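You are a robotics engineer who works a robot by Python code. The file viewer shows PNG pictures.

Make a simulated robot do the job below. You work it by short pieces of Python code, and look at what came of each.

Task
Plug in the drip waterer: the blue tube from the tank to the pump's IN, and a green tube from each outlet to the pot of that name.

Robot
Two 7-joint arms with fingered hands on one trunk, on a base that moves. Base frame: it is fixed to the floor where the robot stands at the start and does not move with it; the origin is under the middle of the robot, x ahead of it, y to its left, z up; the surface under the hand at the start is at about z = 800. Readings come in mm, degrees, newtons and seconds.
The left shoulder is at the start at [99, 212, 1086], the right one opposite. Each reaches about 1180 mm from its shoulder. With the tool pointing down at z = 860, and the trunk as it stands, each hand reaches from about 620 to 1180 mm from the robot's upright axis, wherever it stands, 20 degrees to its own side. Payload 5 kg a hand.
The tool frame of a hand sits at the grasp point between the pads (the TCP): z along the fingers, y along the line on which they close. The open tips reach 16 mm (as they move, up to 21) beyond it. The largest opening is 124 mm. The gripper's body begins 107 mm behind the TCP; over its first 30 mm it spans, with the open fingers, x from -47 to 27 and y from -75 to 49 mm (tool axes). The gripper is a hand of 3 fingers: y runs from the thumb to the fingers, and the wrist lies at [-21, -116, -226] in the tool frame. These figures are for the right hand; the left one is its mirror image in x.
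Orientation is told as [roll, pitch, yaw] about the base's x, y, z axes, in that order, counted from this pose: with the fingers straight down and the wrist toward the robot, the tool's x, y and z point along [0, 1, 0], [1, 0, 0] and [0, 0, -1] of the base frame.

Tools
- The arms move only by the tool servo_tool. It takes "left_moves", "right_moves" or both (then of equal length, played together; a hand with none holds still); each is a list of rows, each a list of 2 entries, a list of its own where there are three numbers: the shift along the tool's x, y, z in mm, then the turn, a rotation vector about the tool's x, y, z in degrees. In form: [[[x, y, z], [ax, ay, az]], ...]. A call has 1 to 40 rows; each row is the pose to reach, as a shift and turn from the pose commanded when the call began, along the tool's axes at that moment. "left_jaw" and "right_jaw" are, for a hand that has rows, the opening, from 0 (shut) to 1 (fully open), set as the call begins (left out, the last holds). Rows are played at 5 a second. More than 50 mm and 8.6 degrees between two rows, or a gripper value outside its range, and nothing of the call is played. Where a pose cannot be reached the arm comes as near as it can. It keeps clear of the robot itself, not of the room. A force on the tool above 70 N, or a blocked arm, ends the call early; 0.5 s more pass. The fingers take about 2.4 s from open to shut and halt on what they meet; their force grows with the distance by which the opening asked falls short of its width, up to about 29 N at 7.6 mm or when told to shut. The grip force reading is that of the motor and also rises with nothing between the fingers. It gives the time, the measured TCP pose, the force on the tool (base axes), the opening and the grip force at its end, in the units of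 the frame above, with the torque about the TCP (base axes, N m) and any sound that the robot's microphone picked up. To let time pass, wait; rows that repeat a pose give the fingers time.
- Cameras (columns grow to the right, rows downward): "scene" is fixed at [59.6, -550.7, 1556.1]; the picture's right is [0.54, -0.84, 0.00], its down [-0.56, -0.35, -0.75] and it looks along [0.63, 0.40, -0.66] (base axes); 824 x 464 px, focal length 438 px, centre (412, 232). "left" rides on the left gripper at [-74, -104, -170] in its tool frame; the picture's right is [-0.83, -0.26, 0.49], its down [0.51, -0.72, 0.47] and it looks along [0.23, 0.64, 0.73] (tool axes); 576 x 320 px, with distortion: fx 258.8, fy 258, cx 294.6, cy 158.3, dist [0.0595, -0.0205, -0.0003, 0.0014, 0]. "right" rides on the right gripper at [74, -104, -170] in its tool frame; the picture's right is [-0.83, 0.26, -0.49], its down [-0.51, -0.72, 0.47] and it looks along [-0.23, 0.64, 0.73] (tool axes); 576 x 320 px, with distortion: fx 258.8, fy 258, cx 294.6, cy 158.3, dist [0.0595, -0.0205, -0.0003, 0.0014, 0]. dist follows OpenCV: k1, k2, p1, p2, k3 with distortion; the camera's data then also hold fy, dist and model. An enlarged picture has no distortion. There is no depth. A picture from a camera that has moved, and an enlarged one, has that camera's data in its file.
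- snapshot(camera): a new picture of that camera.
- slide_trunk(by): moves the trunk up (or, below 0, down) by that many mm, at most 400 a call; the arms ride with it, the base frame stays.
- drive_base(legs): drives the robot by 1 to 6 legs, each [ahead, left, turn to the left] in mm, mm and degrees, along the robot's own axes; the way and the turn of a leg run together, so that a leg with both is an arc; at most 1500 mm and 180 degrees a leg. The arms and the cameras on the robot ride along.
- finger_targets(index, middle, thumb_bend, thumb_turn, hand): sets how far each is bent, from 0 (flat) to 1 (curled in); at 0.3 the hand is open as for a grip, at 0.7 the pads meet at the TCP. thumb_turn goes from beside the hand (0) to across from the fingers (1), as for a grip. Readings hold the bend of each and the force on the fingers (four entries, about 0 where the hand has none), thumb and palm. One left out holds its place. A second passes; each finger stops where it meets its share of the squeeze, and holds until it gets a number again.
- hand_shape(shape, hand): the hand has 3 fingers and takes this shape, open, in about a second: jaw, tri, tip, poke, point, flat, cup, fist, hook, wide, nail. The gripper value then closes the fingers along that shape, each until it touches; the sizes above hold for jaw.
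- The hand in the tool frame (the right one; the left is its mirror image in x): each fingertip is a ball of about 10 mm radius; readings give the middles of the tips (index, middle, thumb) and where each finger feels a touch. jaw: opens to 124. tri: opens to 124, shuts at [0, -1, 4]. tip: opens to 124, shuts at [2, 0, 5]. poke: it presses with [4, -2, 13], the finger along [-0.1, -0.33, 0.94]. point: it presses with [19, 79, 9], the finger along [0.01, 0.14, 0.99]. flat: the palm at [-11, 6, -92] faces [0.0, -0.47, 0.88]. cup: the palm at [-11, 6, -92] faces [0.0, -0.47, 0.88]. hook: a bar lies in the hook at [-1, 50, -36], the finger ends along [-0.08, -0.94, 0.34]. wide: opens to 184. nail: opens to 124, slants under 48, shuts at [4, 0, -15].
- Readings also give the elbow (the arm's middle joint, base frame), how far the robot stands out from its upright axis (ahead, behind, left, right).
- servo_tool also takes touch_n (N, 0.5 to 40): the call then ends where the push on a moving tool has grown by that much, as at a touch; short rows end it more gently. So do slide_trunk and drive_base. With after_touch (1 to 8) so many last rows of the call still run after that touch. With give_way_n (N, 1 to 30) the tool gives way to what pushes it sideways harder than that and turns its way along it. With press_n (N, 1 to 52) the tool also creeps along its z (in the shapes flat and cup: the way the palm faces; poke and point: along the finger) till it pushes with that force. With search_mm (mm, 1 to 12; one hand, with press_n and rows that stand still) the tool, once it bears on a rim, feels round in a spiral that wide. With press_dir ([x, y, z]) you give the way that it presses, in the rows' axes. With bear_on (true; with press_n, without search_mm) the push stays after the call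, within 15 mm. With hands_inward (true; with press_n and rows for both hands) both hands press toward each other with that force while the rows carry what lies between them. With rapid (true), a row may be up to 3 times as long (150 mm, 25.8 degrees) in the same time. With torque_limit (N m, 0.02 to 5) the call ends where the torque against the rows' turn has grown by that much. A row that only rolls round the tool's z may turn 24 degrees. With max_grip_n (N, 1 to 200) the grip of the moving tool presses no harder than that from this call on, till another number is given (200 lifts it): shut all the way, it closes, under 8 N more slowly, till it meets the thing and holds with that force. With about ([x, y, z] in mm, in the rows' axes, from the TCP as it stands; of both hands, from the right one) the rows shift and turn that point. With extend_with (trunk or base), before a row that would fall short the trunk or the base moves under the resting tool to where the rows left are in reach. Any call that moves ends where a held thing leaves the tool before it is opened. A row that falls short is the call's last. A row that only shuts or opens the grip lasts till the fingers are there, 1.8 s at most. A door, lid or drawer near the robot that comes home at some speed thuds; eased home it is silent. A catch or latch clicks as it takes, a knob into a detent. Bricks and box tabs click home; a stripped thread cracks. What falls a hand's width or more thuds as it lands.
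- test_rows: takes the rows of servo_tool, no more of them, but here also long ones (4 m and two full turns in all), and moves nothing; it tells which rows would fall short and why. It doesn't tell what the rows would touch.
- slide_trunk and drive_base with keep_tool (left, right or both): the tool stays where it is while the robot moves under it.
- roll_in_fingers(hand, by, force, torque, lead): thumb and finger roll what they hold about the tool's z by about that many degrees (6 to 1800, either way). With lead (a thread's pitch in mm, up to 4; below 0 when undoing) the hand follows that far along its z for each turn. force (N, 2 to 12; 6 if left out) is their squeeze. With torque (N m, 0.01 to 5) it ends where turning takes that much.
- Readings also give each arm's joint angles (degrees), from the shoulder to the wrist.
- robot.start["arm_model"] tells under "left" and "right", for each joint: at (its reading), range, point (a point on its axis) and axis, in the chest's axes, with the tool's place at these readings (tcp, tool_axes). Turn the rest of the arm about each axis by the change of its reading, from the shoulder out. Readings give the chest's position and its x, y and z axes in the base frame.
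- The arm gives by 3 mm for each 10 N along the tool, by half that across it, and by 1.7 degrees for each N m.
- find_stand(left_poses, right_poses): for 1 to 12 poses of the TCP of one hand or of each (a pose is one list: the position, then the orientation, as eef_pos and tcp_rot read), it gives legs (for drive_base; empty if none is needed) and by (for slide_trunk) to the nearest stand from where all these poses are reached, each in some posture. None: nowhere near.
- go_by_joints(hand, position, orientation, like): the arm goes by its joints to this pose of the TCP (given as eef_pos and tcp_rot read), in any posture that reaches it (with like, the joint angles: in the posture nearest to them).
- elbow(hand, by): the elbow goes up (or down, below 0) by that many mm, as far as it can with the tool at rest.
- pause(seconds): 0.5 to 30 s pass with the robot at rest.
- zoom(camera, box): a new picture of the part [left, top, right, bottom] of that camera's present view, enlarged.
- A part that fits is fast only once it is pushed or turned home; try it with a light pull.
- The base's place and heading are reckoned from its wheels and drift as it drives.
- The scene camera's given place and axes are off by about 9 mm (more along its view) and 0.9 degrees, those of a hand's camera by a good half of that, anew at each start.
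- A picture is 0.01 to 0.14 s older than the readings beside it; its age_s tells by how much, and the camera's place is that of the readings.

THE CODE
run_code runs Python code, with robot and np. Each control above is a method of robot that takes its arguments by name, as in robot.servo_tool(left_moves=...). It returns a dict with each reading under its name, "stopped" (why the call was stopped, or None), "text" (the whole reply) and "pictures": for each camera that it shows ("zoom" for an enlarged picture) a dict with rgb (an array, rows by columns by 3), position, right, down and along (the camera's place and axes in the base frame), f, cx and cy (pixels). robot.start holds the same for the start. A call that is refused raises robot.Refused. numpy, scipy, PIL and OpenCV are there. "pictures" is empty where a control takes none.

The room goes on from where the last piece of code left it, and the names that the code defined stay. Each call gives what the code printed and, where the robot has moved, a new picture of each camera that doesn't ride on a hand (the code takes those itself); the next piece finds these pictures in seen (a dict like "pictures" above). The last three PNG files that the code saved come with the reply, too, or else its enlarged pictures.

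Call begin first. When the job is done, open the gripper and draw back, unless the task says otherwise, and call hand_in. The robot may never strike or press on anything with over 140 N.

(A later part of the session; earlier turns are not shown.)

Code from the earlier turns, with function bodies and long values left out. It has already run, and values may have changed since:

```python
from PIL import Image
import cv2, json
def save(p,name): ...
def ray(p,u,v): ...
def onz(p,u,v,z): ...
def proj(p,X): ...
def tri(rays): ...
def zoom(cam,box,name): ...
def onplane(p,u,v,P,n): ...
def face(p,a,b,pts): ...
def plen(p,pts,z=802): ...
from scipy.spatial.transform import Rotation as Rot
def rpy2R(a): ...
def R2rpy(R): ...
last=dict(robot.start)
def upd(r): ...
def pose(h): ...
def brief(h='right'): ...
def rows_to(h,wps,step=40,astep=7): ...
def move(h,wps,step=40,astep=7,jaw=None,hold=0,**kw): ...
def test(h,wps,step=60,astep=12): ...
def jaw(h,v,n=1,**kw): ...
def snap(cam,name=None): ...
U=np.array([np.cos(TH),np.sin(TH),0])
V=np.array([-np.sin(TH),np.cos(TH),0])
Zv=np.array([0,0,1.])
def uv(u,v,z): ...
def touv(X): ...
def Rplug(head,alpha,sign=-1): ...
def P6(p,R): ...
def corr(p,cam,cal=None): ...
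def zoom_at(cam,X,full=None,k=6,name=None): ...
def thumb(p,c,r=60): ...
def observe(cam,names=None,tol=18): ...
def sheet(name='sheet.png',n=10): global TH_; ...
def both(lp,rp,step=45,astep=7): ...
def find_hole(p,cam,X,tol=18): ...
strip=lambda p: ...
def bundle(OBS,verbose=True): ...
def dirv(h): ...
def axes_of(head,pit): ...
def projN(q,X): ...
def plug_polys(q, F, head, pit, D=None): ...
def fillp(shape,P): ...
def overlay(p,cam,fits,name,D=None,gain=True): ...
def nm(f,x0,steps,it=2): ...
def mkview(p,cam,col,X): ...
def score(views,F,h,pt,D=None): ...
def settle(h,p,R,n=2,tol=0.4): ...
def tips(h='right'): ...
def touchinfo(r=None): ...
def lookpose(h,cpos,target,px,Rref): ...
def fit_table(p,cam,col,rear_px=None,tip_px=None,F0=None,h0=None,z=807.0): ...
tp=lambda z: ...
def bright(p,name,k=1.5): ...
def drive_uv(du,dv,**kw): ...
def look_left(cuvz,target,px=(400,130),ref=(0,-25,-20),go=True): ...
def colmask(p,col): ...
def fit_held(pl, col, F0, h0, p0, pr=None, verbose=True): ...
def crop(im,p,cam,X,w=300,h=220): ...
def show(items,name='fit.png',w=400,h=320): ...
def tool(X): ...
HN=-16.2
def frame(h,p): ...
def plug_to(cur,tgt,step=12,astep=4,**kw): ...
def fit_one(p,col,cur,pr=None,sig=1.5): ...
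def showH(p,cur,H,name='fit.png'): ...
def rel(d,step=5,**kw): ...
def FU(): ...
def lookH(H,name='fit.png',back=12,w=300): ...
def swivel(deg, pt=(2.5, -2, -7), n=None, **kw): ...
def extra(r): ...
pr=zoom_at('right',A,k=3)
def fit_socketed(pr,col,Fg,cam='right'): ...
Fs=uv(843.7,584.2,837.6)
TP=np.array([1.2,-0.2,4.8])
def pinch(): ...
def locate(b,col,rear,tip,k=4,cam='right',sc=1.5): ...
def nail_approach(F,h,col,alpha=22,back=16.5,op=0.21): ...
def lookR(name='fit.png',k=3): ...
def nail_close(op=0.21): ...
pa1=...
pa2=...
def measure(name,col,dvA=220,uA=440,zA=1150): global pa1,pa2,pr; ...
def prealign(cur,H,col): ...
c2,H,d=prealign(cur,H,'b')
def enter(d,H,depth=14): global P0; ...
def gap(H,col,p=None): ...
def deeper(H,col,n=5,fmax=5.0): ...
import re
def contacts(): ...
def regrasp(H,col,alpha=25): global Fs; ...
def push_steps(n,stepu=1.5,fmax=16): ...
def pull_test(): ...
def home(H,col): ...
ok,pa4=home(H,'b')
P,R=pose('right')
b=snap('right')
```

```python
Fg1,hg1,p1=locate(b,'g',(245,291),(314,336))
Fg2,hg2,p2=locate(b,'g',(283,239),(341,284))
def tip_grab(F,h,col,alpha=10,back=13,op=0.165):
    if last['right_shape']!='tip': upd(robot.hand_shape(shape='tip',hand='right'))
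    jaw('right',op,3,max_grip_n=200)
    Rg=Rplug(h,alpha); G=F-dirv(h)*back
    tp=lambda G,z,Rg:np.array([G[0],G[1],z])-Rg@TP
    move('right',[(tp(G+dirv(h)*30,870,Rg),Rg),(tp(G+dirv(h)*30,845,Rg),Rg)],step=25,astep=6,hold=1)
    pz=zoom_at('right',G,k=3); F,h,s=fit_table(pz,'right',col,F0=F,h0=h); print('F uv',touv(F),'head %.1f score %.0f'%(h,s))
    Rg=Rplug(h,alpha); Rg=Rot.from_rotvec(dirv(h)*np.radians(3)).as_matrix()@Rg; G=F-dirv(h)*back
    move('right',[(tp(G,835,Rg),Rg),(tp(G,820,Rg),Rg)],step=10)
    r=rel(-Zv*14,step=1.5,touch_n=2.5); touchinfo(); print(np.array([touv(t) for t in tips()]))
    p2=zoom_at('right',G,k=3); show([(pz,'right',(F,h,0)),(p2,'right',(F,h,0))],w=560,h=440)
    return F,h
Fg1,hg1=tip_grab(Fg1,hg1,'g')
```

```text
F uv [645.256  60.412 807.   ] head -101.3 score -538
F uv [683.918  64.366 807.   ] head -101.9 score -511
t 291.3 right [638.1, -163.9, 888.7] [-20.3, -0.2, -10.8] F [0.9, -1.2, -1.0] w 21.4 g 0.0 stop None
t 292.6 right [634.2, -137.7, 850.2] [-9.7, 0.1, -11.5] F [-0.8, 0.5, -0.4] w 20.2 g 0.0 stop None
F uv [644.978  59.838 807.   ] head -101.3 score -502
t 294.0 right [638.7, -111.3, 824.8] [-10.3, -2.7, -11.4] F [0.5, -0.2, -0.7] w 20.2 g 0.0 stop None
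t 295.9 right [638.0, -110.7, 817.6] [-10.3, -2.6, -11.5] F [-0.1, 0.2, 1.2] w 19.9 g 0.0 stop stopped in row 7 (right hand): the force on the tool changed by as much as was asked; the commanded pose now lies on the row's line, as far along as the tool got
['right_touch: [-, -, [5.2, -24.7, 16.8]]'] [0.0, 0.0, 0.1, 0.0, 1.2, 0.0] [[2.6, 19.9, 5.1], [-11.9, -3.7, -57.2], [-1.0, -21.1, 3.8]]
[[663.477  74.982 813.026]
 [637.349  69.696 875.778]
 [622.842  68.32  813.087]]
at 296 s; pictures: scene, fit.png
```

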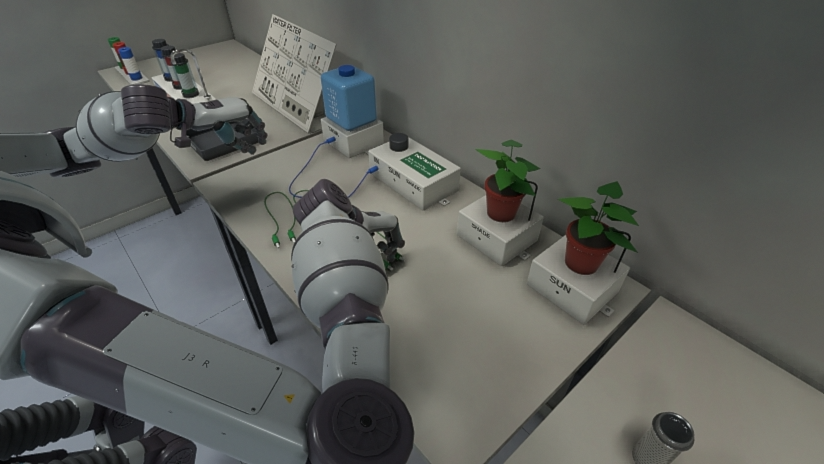

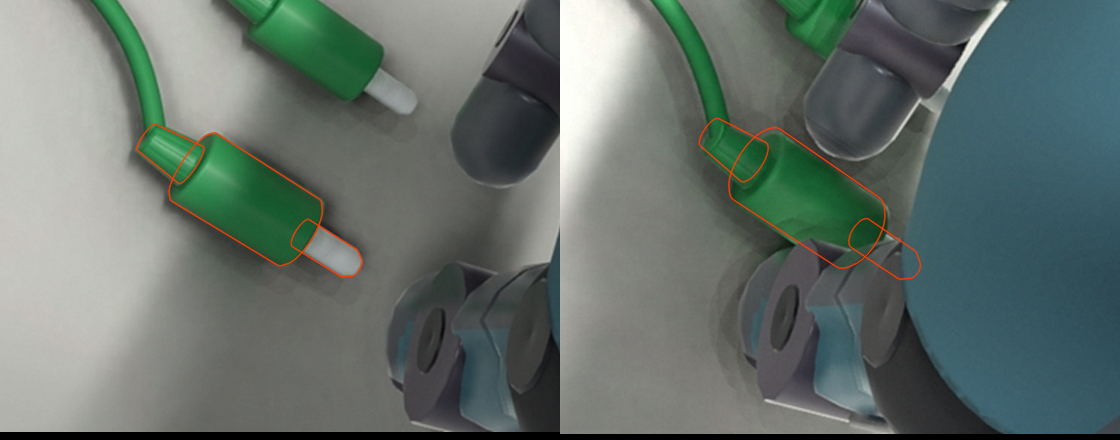

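```python
r=jaw('right',0.0,8,max_grip_n=5); touchinfo()
r=rel(Zv*2.5,hold=1); touchinfo()
r=rel(-V*200-U*10,step=12); touchinfo(); print(np.array([touv(t) for t in tips()]))
r=rel(-Zv*1.5)
r=jaw('right',0.2,5)
P,R=pose('right'); move('right',[(P+Zv*60,None),(uv(670,10,890),Rplug(-101,20))],step=25)
b=snap('right'); bright(b,'r.png'); bright(snap('left'),'l.png');
```

```text
t 298.3 right [637.9, -110.9, 817.2] [-10.3, -2.7, -11.5] F [0.0, 0.9, 0.6] w 9.2 g 5.3 stop None
['right_touch: [[2.8, 7.5, 6.9], -, [1.0, -6.0, 6.5]]'] [4.1, 0.0, 0.1, 0.0, 3.8, 0.1] [[2.8, 13.7, 5.1], [-12.2, -4.4, -67.6], [-0.3, -13.8, 2.6]]
t 298.8 right [639.9, -112.2, 820.1] [-10.3, -2.7, -11.5] F [0.4, 0.3, -0.3] w 9.2 g 5.1 stop None
['right_touch: [[2.8, 7.7, 7.3], -, [1.0, -5.9, 7.0]]'] [3.9, 0.1, 0.0, 0.2, 3.6, 0.0] [[2.8, 13.7, 5.1], [-12.2, -4.4, -67.6], [-0.3, -13.8, 2.6]]
t 302.6 right [572.4, -300.6, 819.2] [-9.9, -3.1, -11.5] F [0.0, -0.3, 0.4] w 9.2 g 4.9 stop None
['right_touch: [[3.4, 6.6, 6.4], -, [0.8, -6.1, 7.5]]'] [3.7, 0.1, 0.1, 0.0, 3.5, 0.1] [[2.8, 13.7, 5.1], [-12.2, -4.4, -67.6], [-0.3, -13.8, 2.6]]
[[ 647.313 -125.949  814.443]
 [ 625.488 -130.029  887.552]
 [ 619.999 -130.828  815.948]]
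t 303.3 right [572.5, -300.9, 817.9] [-9.9, -3.1, -11.5] F [0.6, 0.2, 1.0] w 9.2 g 5.2 stop None
t 305.9 right [572.1, -300.4, 818.4] [-10.0, -2.9, -11.5] F [-0.4, 0.5, 2.1] w 24.6 g 0.0 stop None
t 308.3 right [645.9, -177.2, 890.2] [-19.9, 0.1, -10.9] F [-0.4, -0.3, 0.8] w 24.7 g 0.1 stop None
at 308 s; pictures: scene, r.png, l.png
```

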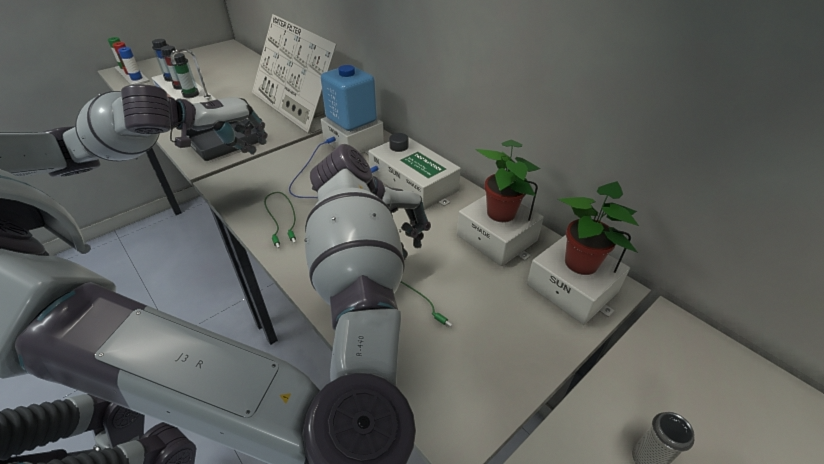

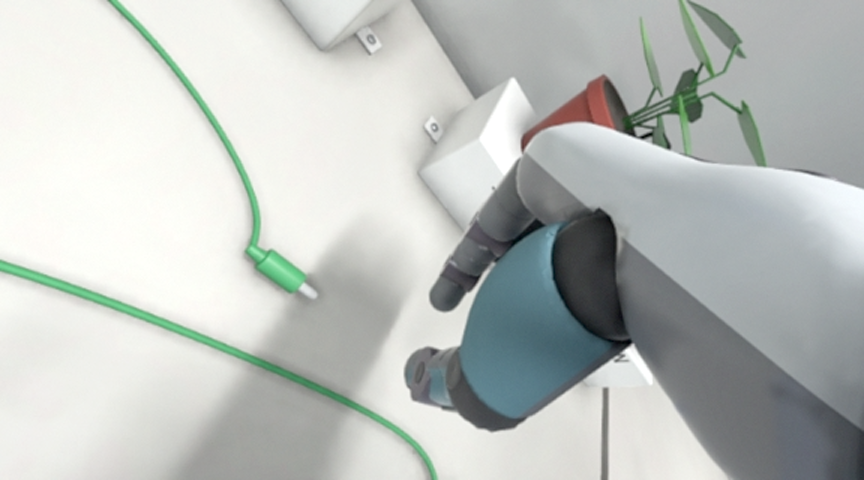

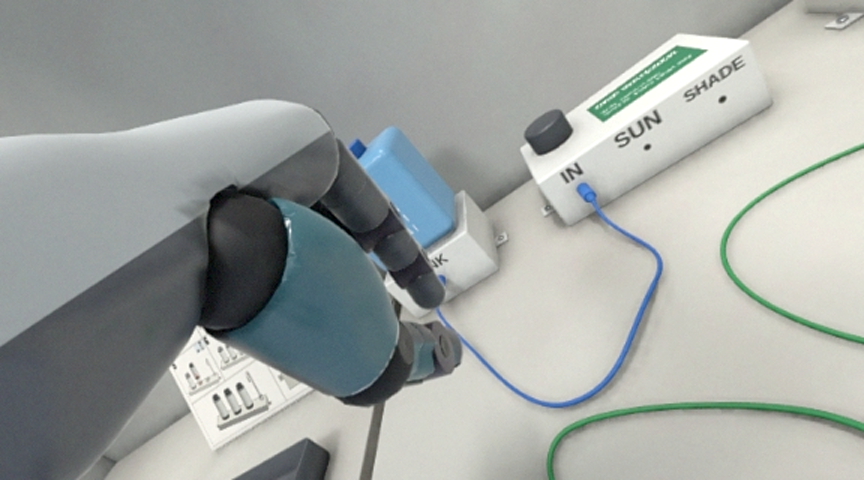

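```python
Fg2,hg2,p2=locate(b,'g',(249,250),(317,297))
q=corr(b,'right'); print([touv(onz(q,x/1.5,y/1.5,802)).round() for x,y in [(100,301),(200,338),(300,380)]])
Fg2,hg2=nail_approach(Fg2,hg2,'g')
```

```text
F uv [677.758  61.916 807.   ] head -101.5 score -519
[array([614., 124., 802.]), array([625.,  83., 802.]), array([637.,  25., 802.])]
t 312.0 right [646.1, -177.3, 890.1] [-19.9, 0.0, -10.9] F [0.3, 0.0, -0.3] w 26.5 g 0.0 stop None
t 313.3 right [666.3, -143.9, 829.6] [-22.2, 0.1, -11.6] F [0.2, -0.3, 0.6] w 26.3 g 0.1 stop None
F uv [676.441  64.842 807.   ] head -101.9 score -493
t 314.8 right [666.9, -119.4, 806.9] [-22.2, 0.1, -11.6] F [0.0, 0.7, -0.4] w 26.3 g 0.0 stop None
t 317.0 right [668.5, -119.3, 799.9] [-22.2, 0.0, -11.6] F [0.4, 0.6, 1.3] w 26.2 g 0.0 stop stopped in row 8 (right hand): the force on the tool changed by as much as was asked; the commanded pose now lies on the row's line, as far along as the tool got
['right_touch: [[10.0, 18.6, -4.1], -, -]'] [1.5, 0.1, 0.1, 0.0, 0.0, 0.0] [[4.4, 22.5, -14.0], [-12.9, -5.2, -56.2], [3.6, -24.8, -16.3]]
[[696.917  83.08  811.2  ]
 [669.312  80.786 856.808]
 [649.759  79.415 813.631]]
at 317 s; pictures: scene, fit.png
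```

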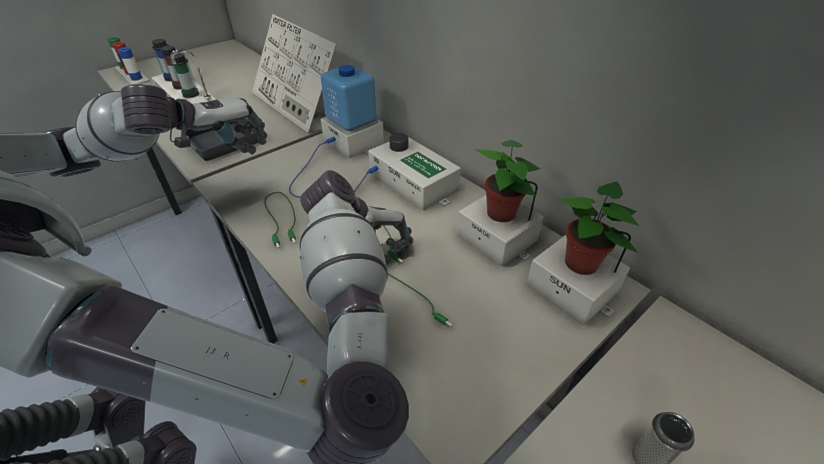

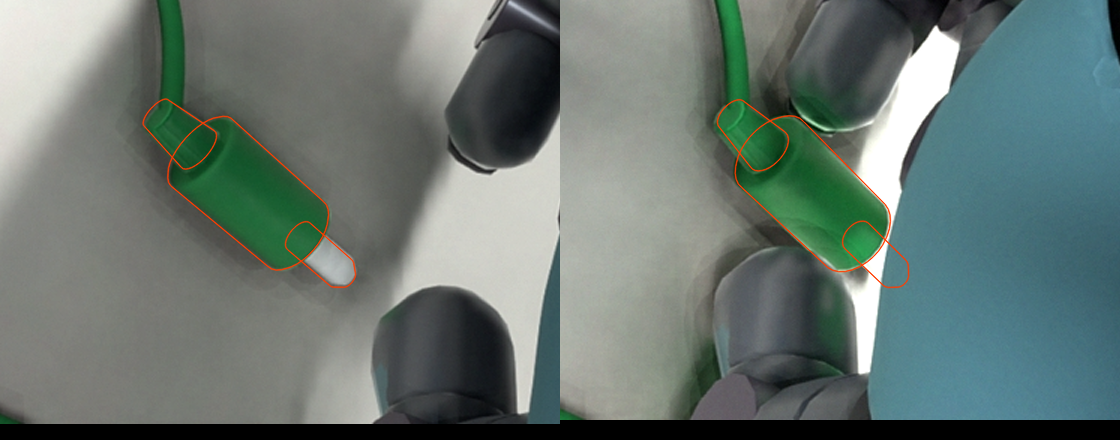

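```python
nail_close()
cs=contacts(); print(cs)
if last['right_width']>4 and len(cs)>=2:
    look_left((330,600,1180),uv(700,280,880),px=(420,130),ref=(0,-23,-48))
    P,R=pose('right')
    W=[(P+Zv*40,None),(uv(690,150,1000),Rplug(-60,28)),(uv(670,290,1130),Rplug(HN,38))]
    t=test('right',W)
    if 'every row' in t['text']:
        r=move('right',W,step=16,astep=4); touchinfo(r)
        a=snap('left'); bright(a,'l.png'); bright(snap('right'),'r.png')
```

```text
t 317.9 right [668.6, -119.2, 799.6] [-22.2, 0.0, -11.6] F [0.3, -1.3, 2.5] w 26.1 g 0.0 stop None
['right_touch: [[9.7, 18.3, -3.5], -, -]'] [2.8, 0.0, 0.0, 0.1, 0.1, 0.0] [[3.6, 22.9, -14.2], [-12.9, -5.2, -56.2], [3.6, -24.8, -16.3]]
t 320.7 right [669.1, -119.0, 799.0] [-22.1, 0.0, -11.6] F [0.8, -1.0, 2.9] w 9.8 g 5.2 stop None
['right_touch: [[8.0, 5.4, -9.7], -, [3.6, -8.6, -14.2]]'] [6.7, 0.0, 0.0, 0.1, 3.7, 0.0] [[5.8, 12.7, -15.2], [-13.4, -3.1, -67.7], [3.2, -17.5, -17.4]]
t 321.6 right [668.5, -119.3, 806.0] [-22.2, 0.1, -11.6] F [0.4, 0.5, -0.1] w 9.1 g 3.0 stop None
['right_touch: [[4.6, 5.6, -11.0], -, [3.8, -9.2, -13.0]]'] [2.7, 0.0, 0.0, 0.1, 2.7, 0.1] [[5.8, 12.7, -15.2], [-12.5, -4.5, -65.9], [2.7, -17.7, -15.4]]
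t 322.9 right [668.6, -119.2, 806.1] [-22.2, 0.0, -11.6] F [-0.3, -0.5, -0.6] w 9.0 g 4.1 stop None
['right_touch: [[4.3, 5.0, -10.6], -, [5.1, -9.3, -13.6]]'] [3.2, 0.0, 0.1, 0.0, 3.0, 0.0] [[5.8, 12.7, -15.2], [-13.5, -3.9, -66.6], [3.3, -16.5, -15.5]]
t 324.2 right [668.6, -119.2, 806.1] [-22.2, 0.0, -11.6] F [0.7, -0.1, -0.9] w 7.3 g 8.4 stop None
['right_touch: [[2.7, 5.0, -8.4], -, [2.1, -8.7, -9.9]]'] [7.9, 0.1, 0.1, 0.0, 7.8, 0.0] [[6.4, 12.6, -14.5], [-12.9, -2.8, -71.2], [3.3, -16.5, -15.5]]
[array([ 2.7,  5. , -8.4]), array([ 2.1, -8.7, -9.9])]
left tcp uv [ 514.171  589.999 1072.354] [  1.973 -25.209 -45.265]
t 325.9 left [659.6, 423.7, 1074.3] [2.0, -25.3, -45.3] F [-0.1, 0.1, -0.2] w 11.1 g 0.1 stop None
every row is in reach
right fingertips at the last pose, as now bent (base frame): [[715.0, 106.0, 1138.0], [691.0, 97.0, 1195.0], [708.0, 77.0, 1142.0]]
t 331.8 right [724.4, 91.8, 1130.3] [-38.0, -0.3, 73.7] F [-0.4, 0.0, 0.5] w 6.4 g 8.8 stop None
['right_touch: [[0.8, 5.6, -9.1], -, [2.3, -9.7, -10.0]]'] [7.5, 0.1, 0.1, 0.0, 7.3, 0.1] [[5.5, 12.2, -13.9], [-12.9, -2.8, -71.2], [3.3, -16.5, -15.5]]
at 332 s; pictures: scene, fit.png, l.png, r.png
```

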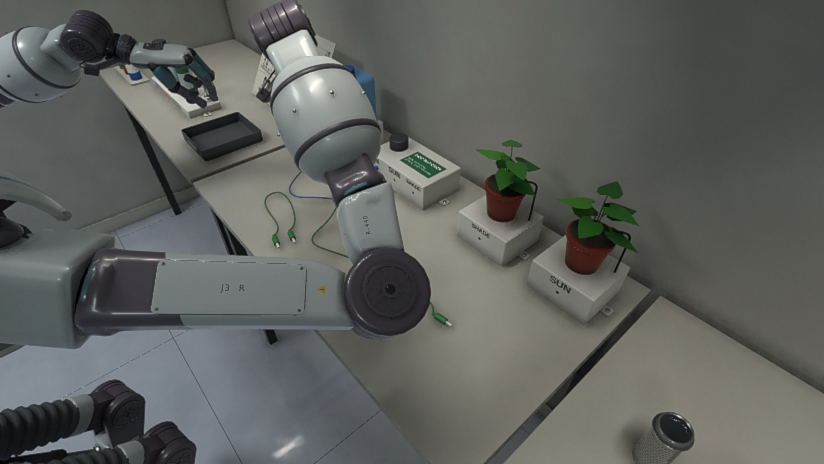

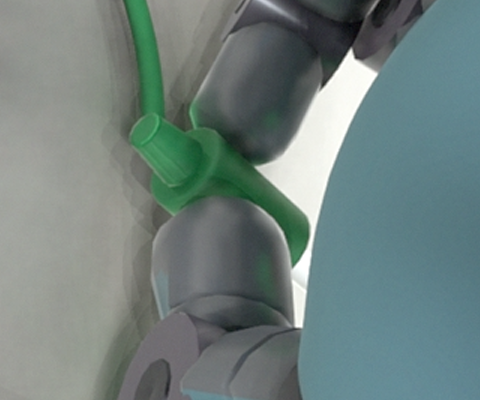

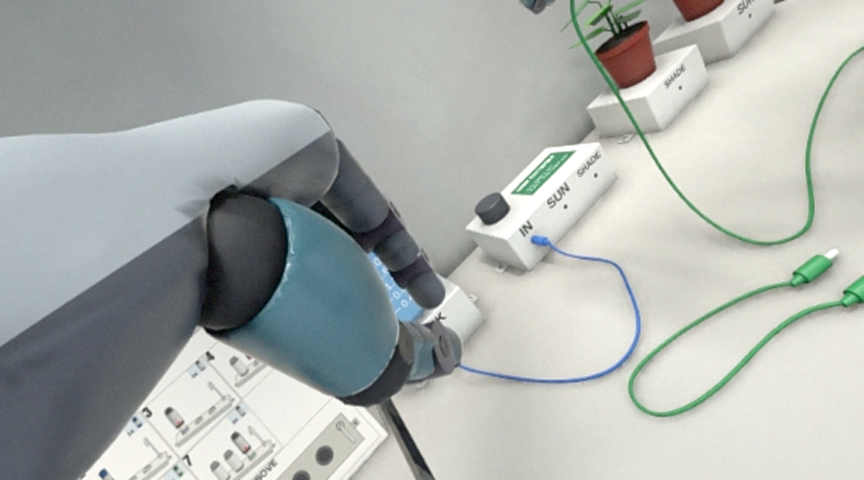

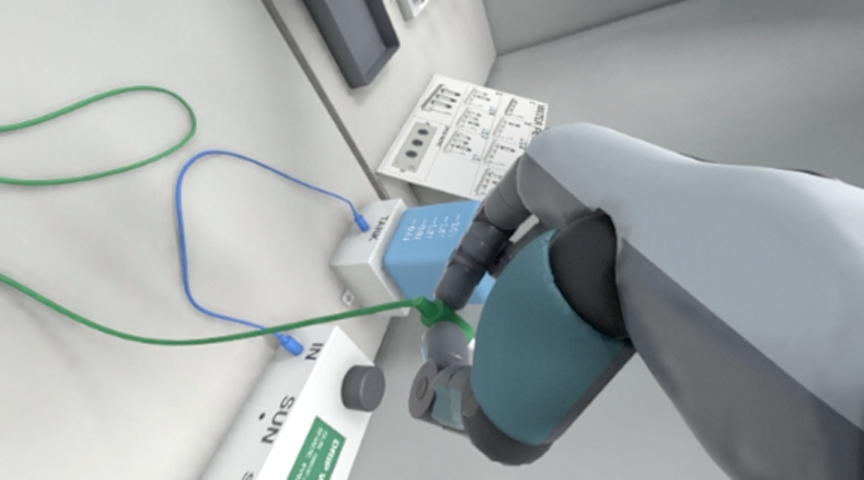

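```python
W=[(uv(690,350,1020),Rplug(HN,30)),(uv(730,330,910),Rplug(HN,22)),(uv(772,272,850),Rplug(HN,20))]
t=test('right',W+[(uv(845,280,830),Rplug(HN,20))])
if 'every row' in t['text']:
    r=move('right',W,step=16,astep=4); touchinfo(r)
    a=snap('left'); bright(a,'l.png'); bright(snap('right'),'r.png')
```

```text
every row is in reach
right fingertips at the last pose, as now bent (base frame): [[883.0, 45.0, 842.0], [877.0, 31.0, 902.0], [877.0, 16.0, 845.0]]
t 337.2 right [817.7, 42.5, 852.2] [-20.4, 0.2, 73.7] F [1.2, -0.4, 0.4] w 5.9 g 9.1 stop None
['right_touch: [[1.6, 5.5, -7.8], -, [1.9, -9.1, -8.6]]'] [8.9, 0.0, 0.0, 0.0, 8.8, 0.0] [[5.5, 12.2, -13.9], [-12.9, -2.8, -71.2], [3.3, -16.5, -15.5]]
at 337 s; pictures: scene, l.png, r.png
```

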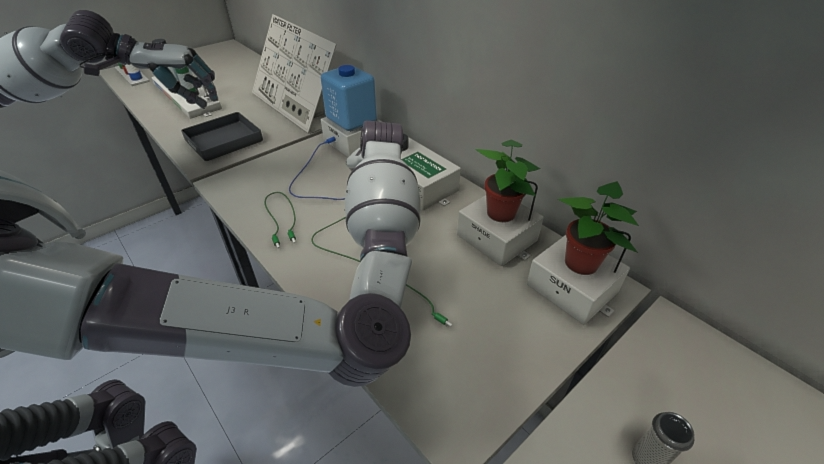

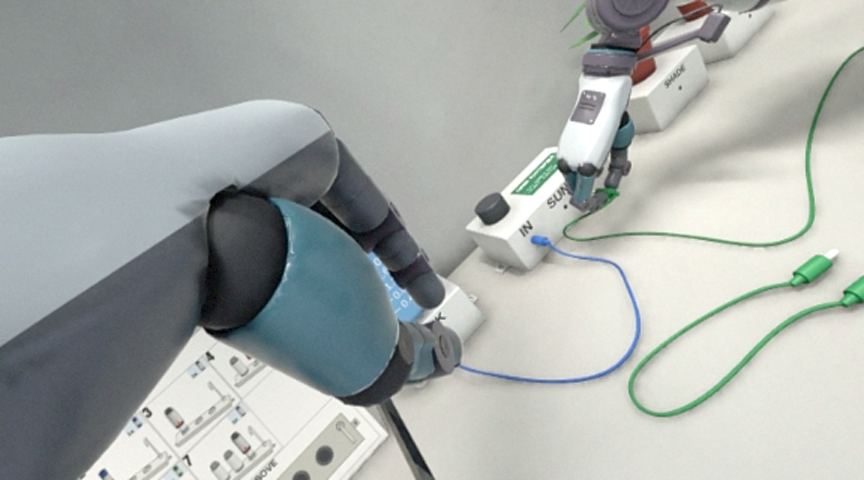

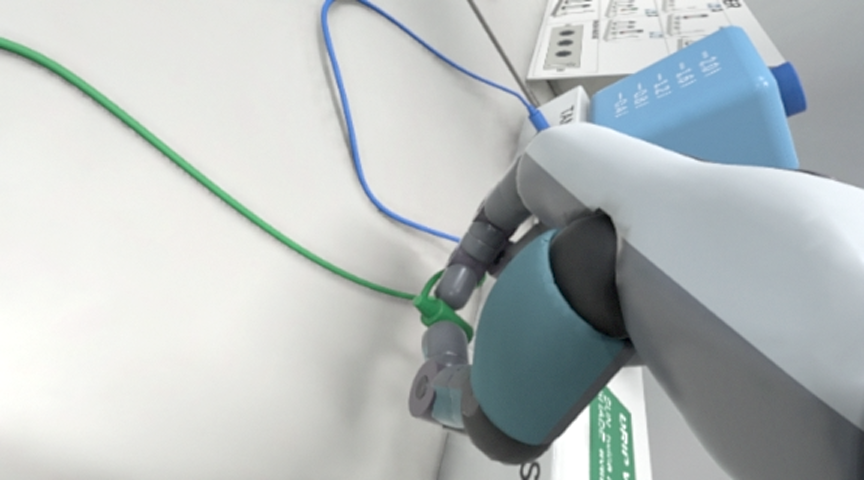

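```python
W=[(uv(720,290,950),Rplug(HN,22)),(uv(610,290,930),Rplug(HN,22)),(uv(610,280,850),Rplug(HN,20))]
W2=[(uv(772,272,845),Rplug(HN,20))]
t=test('right',W+W2)
if 'every row' in t['text']:
    r=move('right',W,step=16,astep=4); touchinfo(r); bright(snap('left'),'l0.png')
    r=move('right',W2,step=14,astep=4); touchinfo(r)
    a=snap('left'); bright(a,'l.png'); bright(snap('right'),'r.png')
```

```text
every row is in reach
right fingertips at the last pose, as now bent (base frame): [[811.0, 61.0, 855.0], [805.0, 47.0, 915.0], [805.0, 32.0, 858.0]]
t 341.9 right [663.0, 99.2, 849.0] [-19.8, 0.0, 73.6] F [-0.2, 0.4, 0.1] w 5.8 g 8.9 stop None
['right_touch: [[2.2, 5.2, -8.2], -, [1.4, -8.8, -9.8]]'] [9.0, 0.0, 0.0, 0.0, 8.7, 0.0] [[5.5, 12.2, -13.9], [-12.9, -2.8, -71.2], [3.3, -16.5, -15.5]]
t 344.7 right [818.9, 46.0, 844.8] [-19.7, 0.0, 73.6] F [-0.2, 0.6, -0.7] w 5.8 g 8.7 stop None
['right_touch: [[2.2, 5.3, -8.7], -, [1.6, -9.1, -8.2]]'] [9.0, 0.1, 0.0, 0.0, 8.7, 0.0] [[5.5, 12.2, -13.9], [-12.9, -2.8, -71.2], [3.3, -16.5, -15.5]]
at 345 s; pictures: scene, l0.png, l.png, r.png
```

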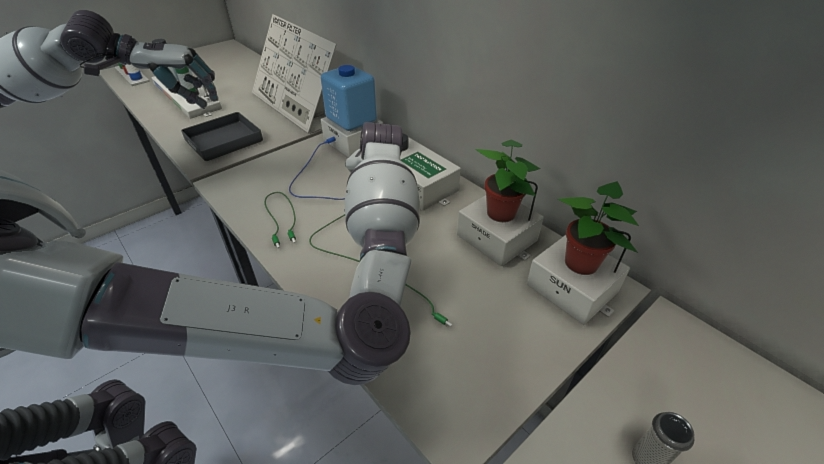

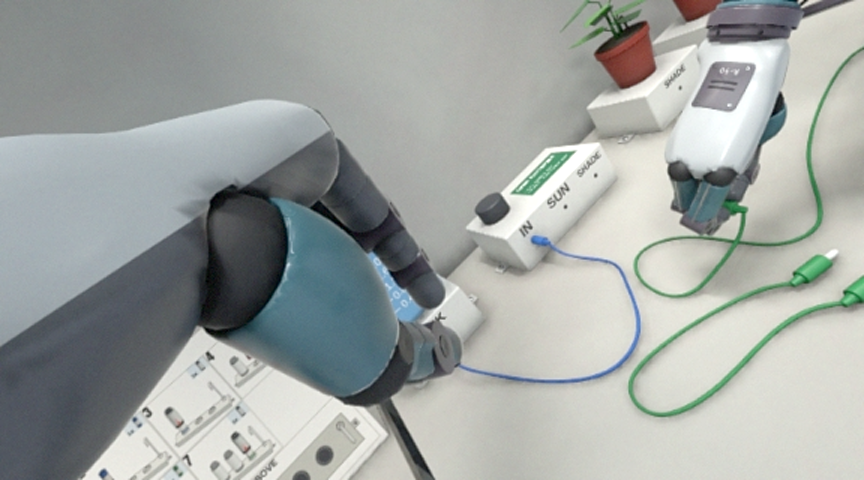

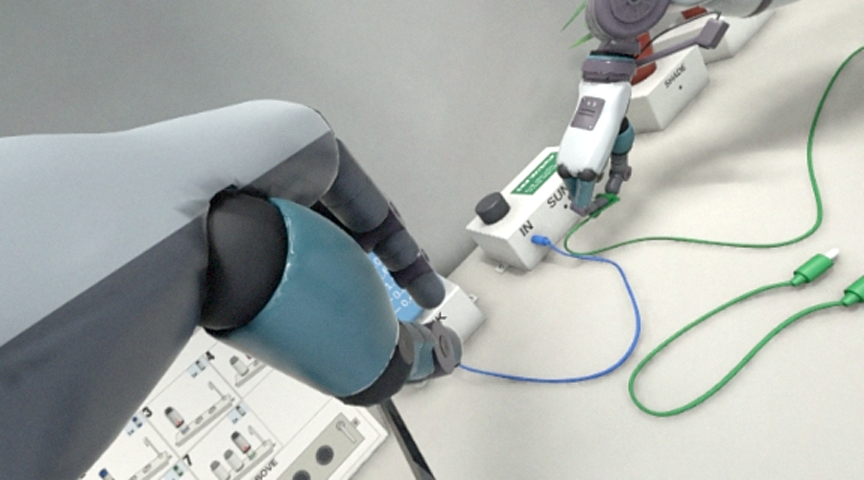

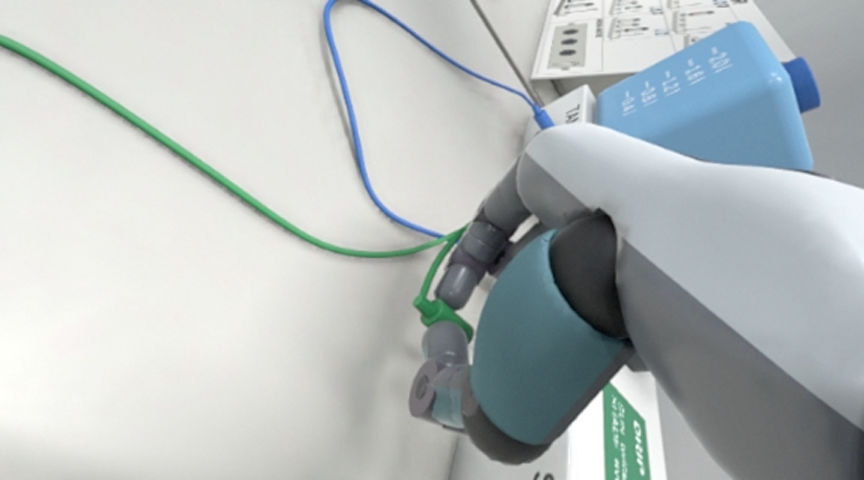

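```python
rel(Zv*5)
cur,H,hs=measure('SUN','g')
```

```text
t 345.5 right [817.9, 46.0, 850.5] [-19.9, 0.1, 74.0] F [0.2, 0.5, -1.0] w 5.8 g 9.0 stop None
left tcp uv [ 622.142  510.939 1039.035] [  5.572 -22.286 -42.75 ]
t 346.8 left [740.5, 316.4, 1038.3] [5.4, -21.9, -42.6] F [-0.5, 0.1, 0.7] w 11.1 g 0.2 stop None
left tcp uv [559.107 385.016 985.611] [  5.416 -24.715 -13.976]
t 348.4 left [644.1, 214.3, 985.1] [5.1, -25.1, -14.0] F [-1.1, -0.2, -0.8] w 11.1 g 0.1 stop None
F uv [780.578 271.242 859.303] head -14.6 pitch 0.8 score -912 right off [-1.612  0.041 -1.643]
[(np.float64(1.1283471473997562), array([181.522, 201.712]), np.float64(46.993887966264886), np.float64(7.8693974554198975)), (np.float64(3.073317272502199), array([220.591, 151.288]), np.float64(44.61251764079887), np.float64(8.173658144623841))]
F in tool [-10.588  -1.919  -7.014] dir in tool [-0.945  0.023  0.326]
hole uv [848.682 283.118 841.035] [0.4548846153005343, 0.454884615300592] prior [854.709 280.09  837.673]
at 349 s; pictures: scene, fit.png
```

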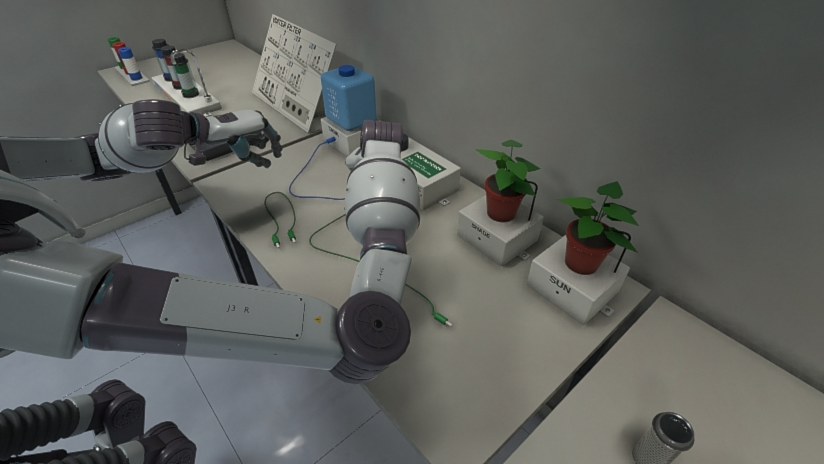

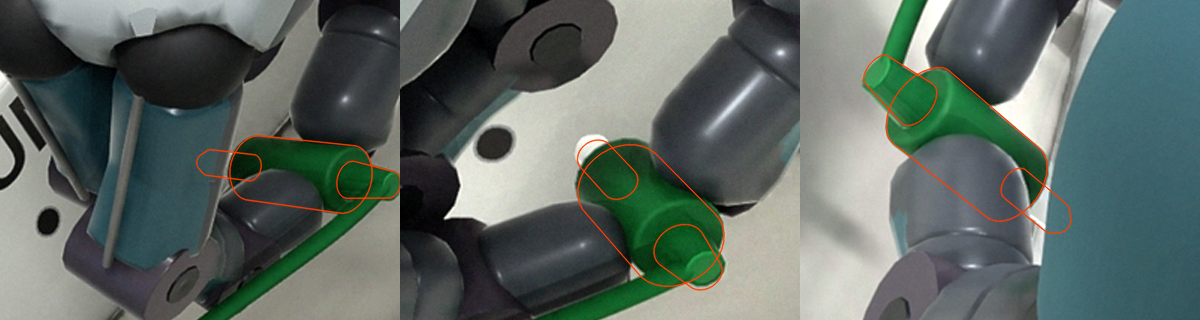

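```python
def colmask(p,col):
    im=np.asarray(p['rgb']).astype(np.float32); im=cv2.GaussianBlur(im,(0,0),0.9); R_,G,B=im[...,0],im[...,1],im[...,2]
    g=im.mean(2); ref=np.percentile(g,92); s=im.sum(2)+0.05*ref
    v=(B-np.maximum(R_,G))/s if col=='b' else (G-np.maximum(R_,B))/s
    cm=np.clip((v-0.04)/0.06,0,1)
    br=np.clip((g/ref-0.42)/0.12,0,1); br=cv2.morphologyEx(br,cv2.MORPH_OPEN,np.ones((3,3)))
    near=cv2.dilate((cm>0.5).astype(np.uint8),np.ones((5,5)))>0
    br=np.where(near,cv2.dilate(br,np.ones((5,5))),br)
    # thin tube does not count
    w=p['f']/450 if p['f']>1200 else p['f']/220
    k=int(w*4.6)|1
    thick=cv2.morphologyEx((cm>0.5).astype(np.uint8),cv2.MORPH_OPEN,cv2.getStructuringElement(cv2.MORPH_ELLIPSE,(k,k)))
    thick=cv2.dilate(thick,np.ones((5,5)))>0
    return cm*np.where(thick,1,0.15)-(1-cm)*(0.12+0.88*br)
Ms=[((colmask(p,'g')+1)*127).astype(np.uint8) for p in (pa1,pa2,pr)]
Image.fromarray(np.hstack([m[:,100:480] for m in Ms])).save('m.png')
F,h_,p_,o=fit_held([pa1,pa2],'g',cur[0],cur[1],cur[2],pr)
show([(pa1,'left',(F,h_,p_)),(pa2,'left',(F,h_,p_)),(pr,'right',(F+o,h_,p_))])
```

```text
F uv [780.448 271.201 859.721] head -14.6 pitch 1.7 score -926 right off [-1.603  0.036 -1.638]
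at 349 s; pictures: m.png, fit.png
```

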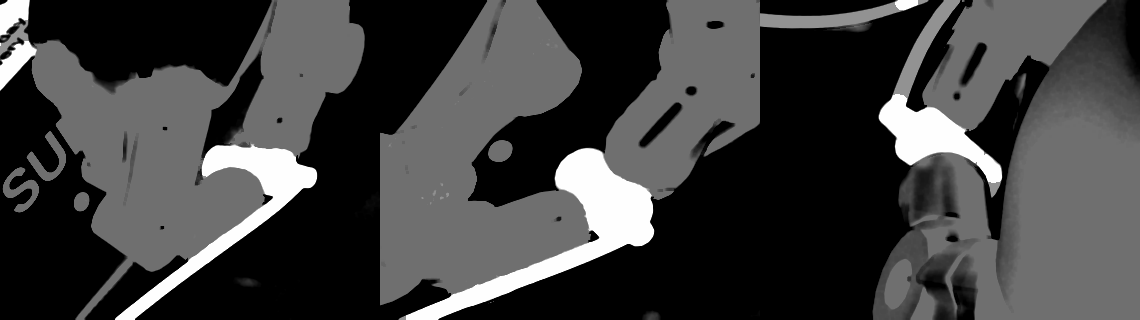

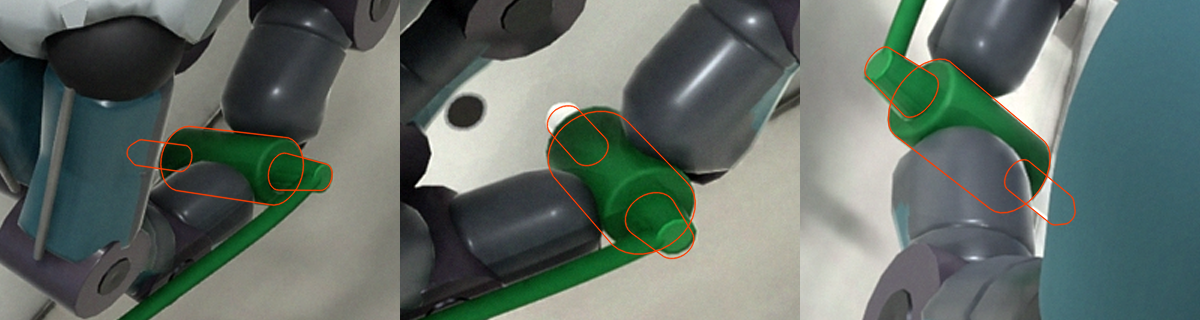

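```python
cur=(F,h_-0.7,p_)
c2,H,d=prealign(cur,H,'g')
bright(snap('left'),'l.png');
```

```text
t 350.0 right [865.1, 45.4, 832.3] [-18.4, -0.1, 73.0] F [0.6, 0.2, -0.8] w 5.8 g 9.4 stop None
['right_touch: [[2.1, 5.1, -8.7], -, [1.6, -8.8, -8.9]]'] [9.1, 0.0, 0.0, 0.0, 8.8, 0.0] [[5.5, 12.2, -13.9], [-12.9, -2.8, -71.2], [3.3, -16.5, -15.5]]
F uv [824.972 281.139 841.5  ] shift [ 0.086 -1.829  0.088] head -15.3 pitch 1.5 score -355
to go [23.914  1.829 -0.088]
at 350 s; pictures: scene, fit.png, l.png
```

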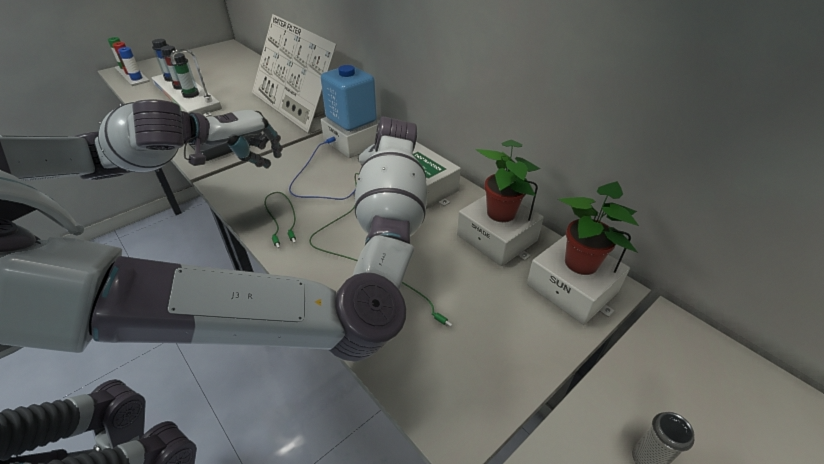

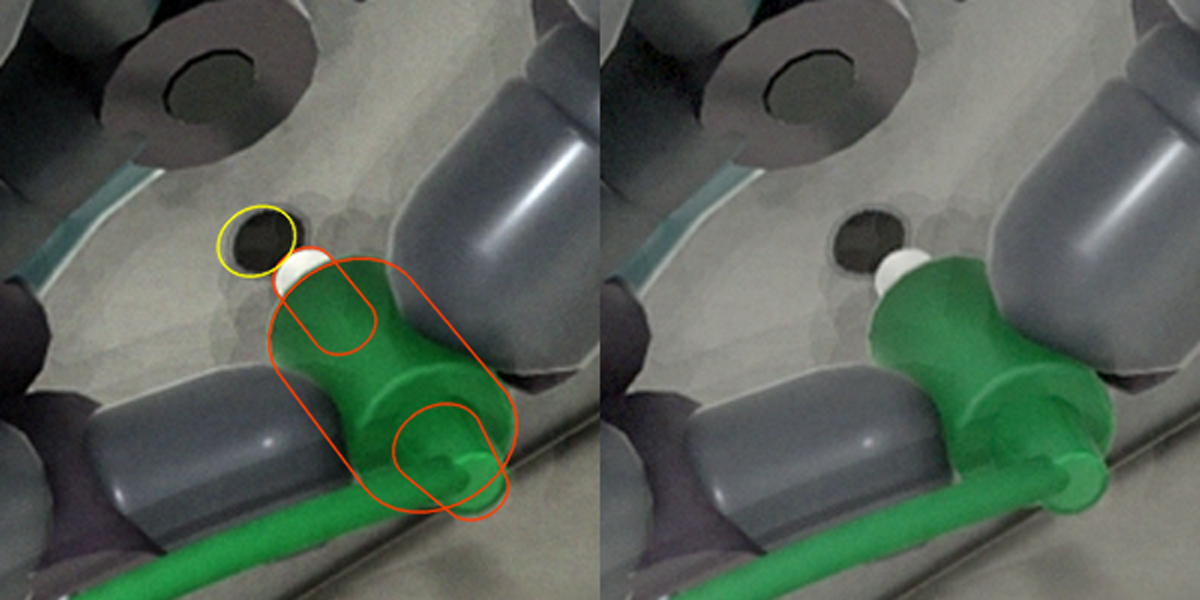

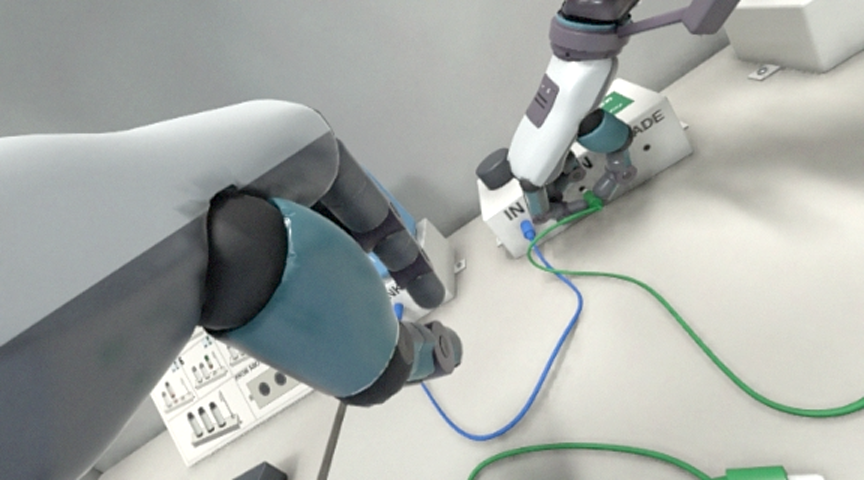

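```python
H=H+V*(-0.9)+Zv*(-0.65)
pa4=enter(np.array([24,0.8,-1.4]),H); g=gap(H,'g')
if g<12.3:
    deeper(H,'g'); pa4=lookH(H)
```

```text
t 350.8 right [868.7, 45.2, 830.5] [-18.4, -0.1, 73.0] F [0.4, 0.4, 0.1] w 5.8 g 9.0 stop None
t 353.6 right [876.7, 41.4, 832.6] [-18.4, -0.1, 73.1] F [0.5, -0.6, 0.4] w 5.6 g 12.6 stop stopped in row 12 (right hand): the force on the tool changed by as much as was asked; the commanded pose now lies on the row's line, as far along as the tool got
['right_touch: [[1.8, 5.4, -7.7], -, [-0.1, -8.8, -8.0]]'] [10.9, 0.0, 0.0, 0.1, 11.8, 0.1] [[5.5, 12.2, -13.9], [-12.9, -2.8, -71.2], [3.3, -16.5, -15.5]]
t 354.2 right [876.5, 41.8, 832.4] [-18.4, 0.0, 73.1] F [-0.8, -0.1, -0.1] w 6.2 g 6.5 stop None
moved [11.952 -0.277  0.1  ] [-0.06  -0.726 -0.33 ]
['right_touch: [[2.9, 5.1, -7.8], -, [0.4, -8.9, -10.0]]'] [7.0, 0.1, 0.0, 0.1, 7.6, 0.1] [[5.5, 12.2, -13.9], [-12.9, -2.8, -71.2], [3.3, -16.5, -15.5]]
gap [-10.5   0.1   0.8   3.6] -377
cmd 1.3 moved [ 0.6 -0.   0. ] F [-3.  -0.7 -0.7] w 5.6 g 13.7 ['right_touch: [[3.0, 4.9, -8.0], -, [-0.1, -9.3, -8.4]]'] []
gap [-10.6  -0.    0.8   3.9] -375
cmd 1.3 moved [0.  0.2 0.1] F [-4.  -1.  -0.5] w 5.3 g 14.4 ['right_touch: [[3.3, 5.1, -7.7], -, [0.7, -9.1, -7.3]]'] []
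gap [-10.5   0.1   0.6   3.9] -374
cmd 1.3 moved [ 2.4 -0.3 -0.4] F [-3.1 -0.7  0.1] w 5.3 g 13.5 ['right_touch: [[2.2, 5.0, -7.1], -, [0.0, -8.3, -6.1]]'] []
gap [-7.8  0.1  0.8  4.4] -371
cmd 1.3 moved [2.2 1.1 1.1] F [-5.3  0.5 -0.3] w 5.3 g 13.7 ['right_touch: [[1.7, 5.3, -7.3], -, [-0.1, -9.0, -7.9]]'] []
gap [-7.1 -0.1  0.9  4.1] -368
at 359 s; pictures: scene, fit.png
```

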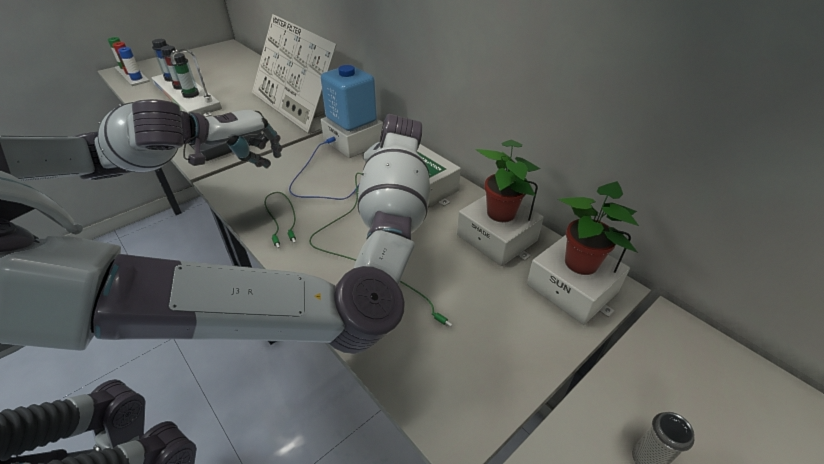

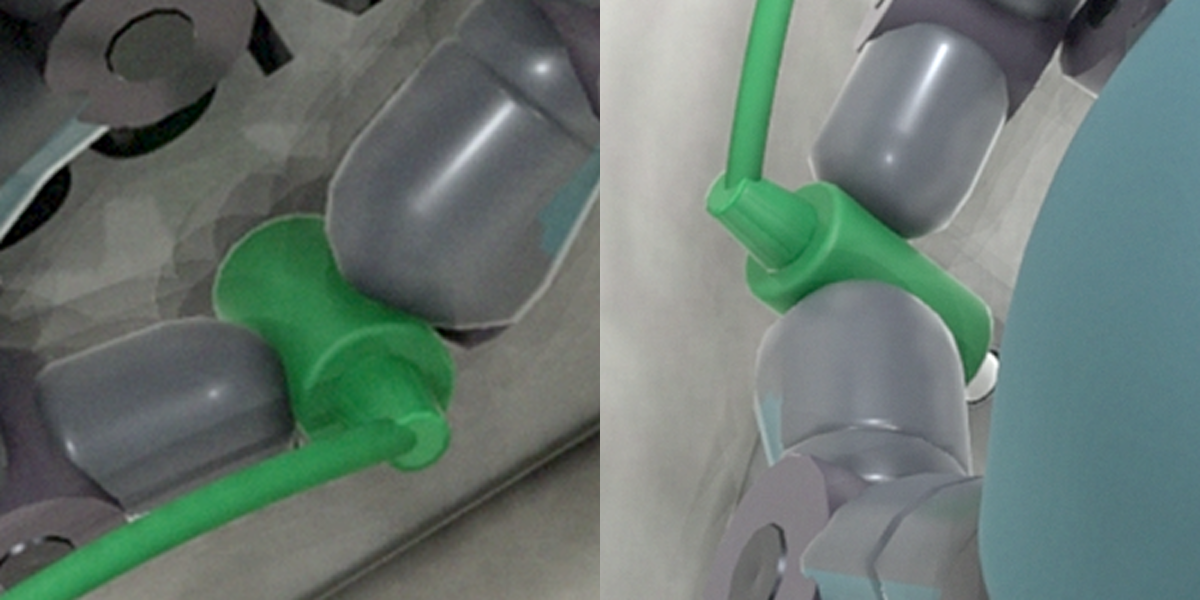

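```python
pa4=regrasp(H,'g')
```

```text
t 359.3 right [881.8, 41.3, 833.2] [-18.4, 0.0, 73.1] F [-4.4, 0.1, -0.7] w 5.3 g 13.8 stop None
['right_touch: [[2.4, 5.0, -7.9], -, [0.1, -8.6, -7.2]]'] [12.7, 0.3, 0.1, 0.0, 12.7, 0.0] [[5.5, 12.2, -13.9], [-12.9, -2.8, -71.2], [3.3, -16.5, -15.5]]
axis pt [831.674 283.918 839.169]
t 362.0 right [881.6, 41.5, 833.5] [-18.5, -0.1, 73.1] F [0.1, 0.2, 1.0] w 23.6 g 0.0 stop None
[]
gap [-6.9 -0.1  0.9  3.4] -408
F uv [840.375 282.693 839.169] [-7.298 -1.226  0.504  1.562] -381.325243388051
t 363.0 right [866.9, 45.5, 874.1] [-18.5, 0.0, 73.0] F [0.6, -0.1, -1.0] w 23.5 g 0.0 stop None
t 366.5 right [867.2, 45.1, 874.2] [-18.4, 0.0, 73.0] F [0.2, 0.2, 1.6] w 25.7 g 0.1 stop None
t 367.4 right [865.5, 43.6, 857.3] [-25.1, -0.1, 73.9] F [0.2, -0.3, -0.7] w 25.7 g 0.1 stop None
t 369.0 right [870.2, 43.4, 842.6] [-25.1, -0.1, 74.0] F [0.9, -0.7, -0.2] w 25.7 g 0.0 stop None
[] [0.1, 0.1, 0.1, 0.1, 0.1, 0.1] [[1.9, 23.5, 4.3], [-13.2, -3.8, -56.7], [-0.5, -23.9, 3.8]]
[[823.561 307.963 837.941]
 [811.454 280.513 899.538]
 [825.687 260.568 839.329]]
t 371.6 right [870.4, 43.3, 842.6] [-25.1, -0.1, 74.0] F [1.4, -0.6, -0.4] w 14.1 g 6.1 stop None
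['right_touch: [[2.1, 6.7, 3.3], -, [0.0, -8.0, 1.8]]'] [4.7, 0.0, 0.1, 0.0, 5.2, 0.0] [[2.9, 13.9, 5.3], [-13.1, -2.1, -70.9], [0.0, -17.1, 2.4]]
[ 0.726 -0.528 -0.03 ]
gap [-6.1  0.  -0.4  2.8] -405
at 372 s; pictures: scene, fit.png
```

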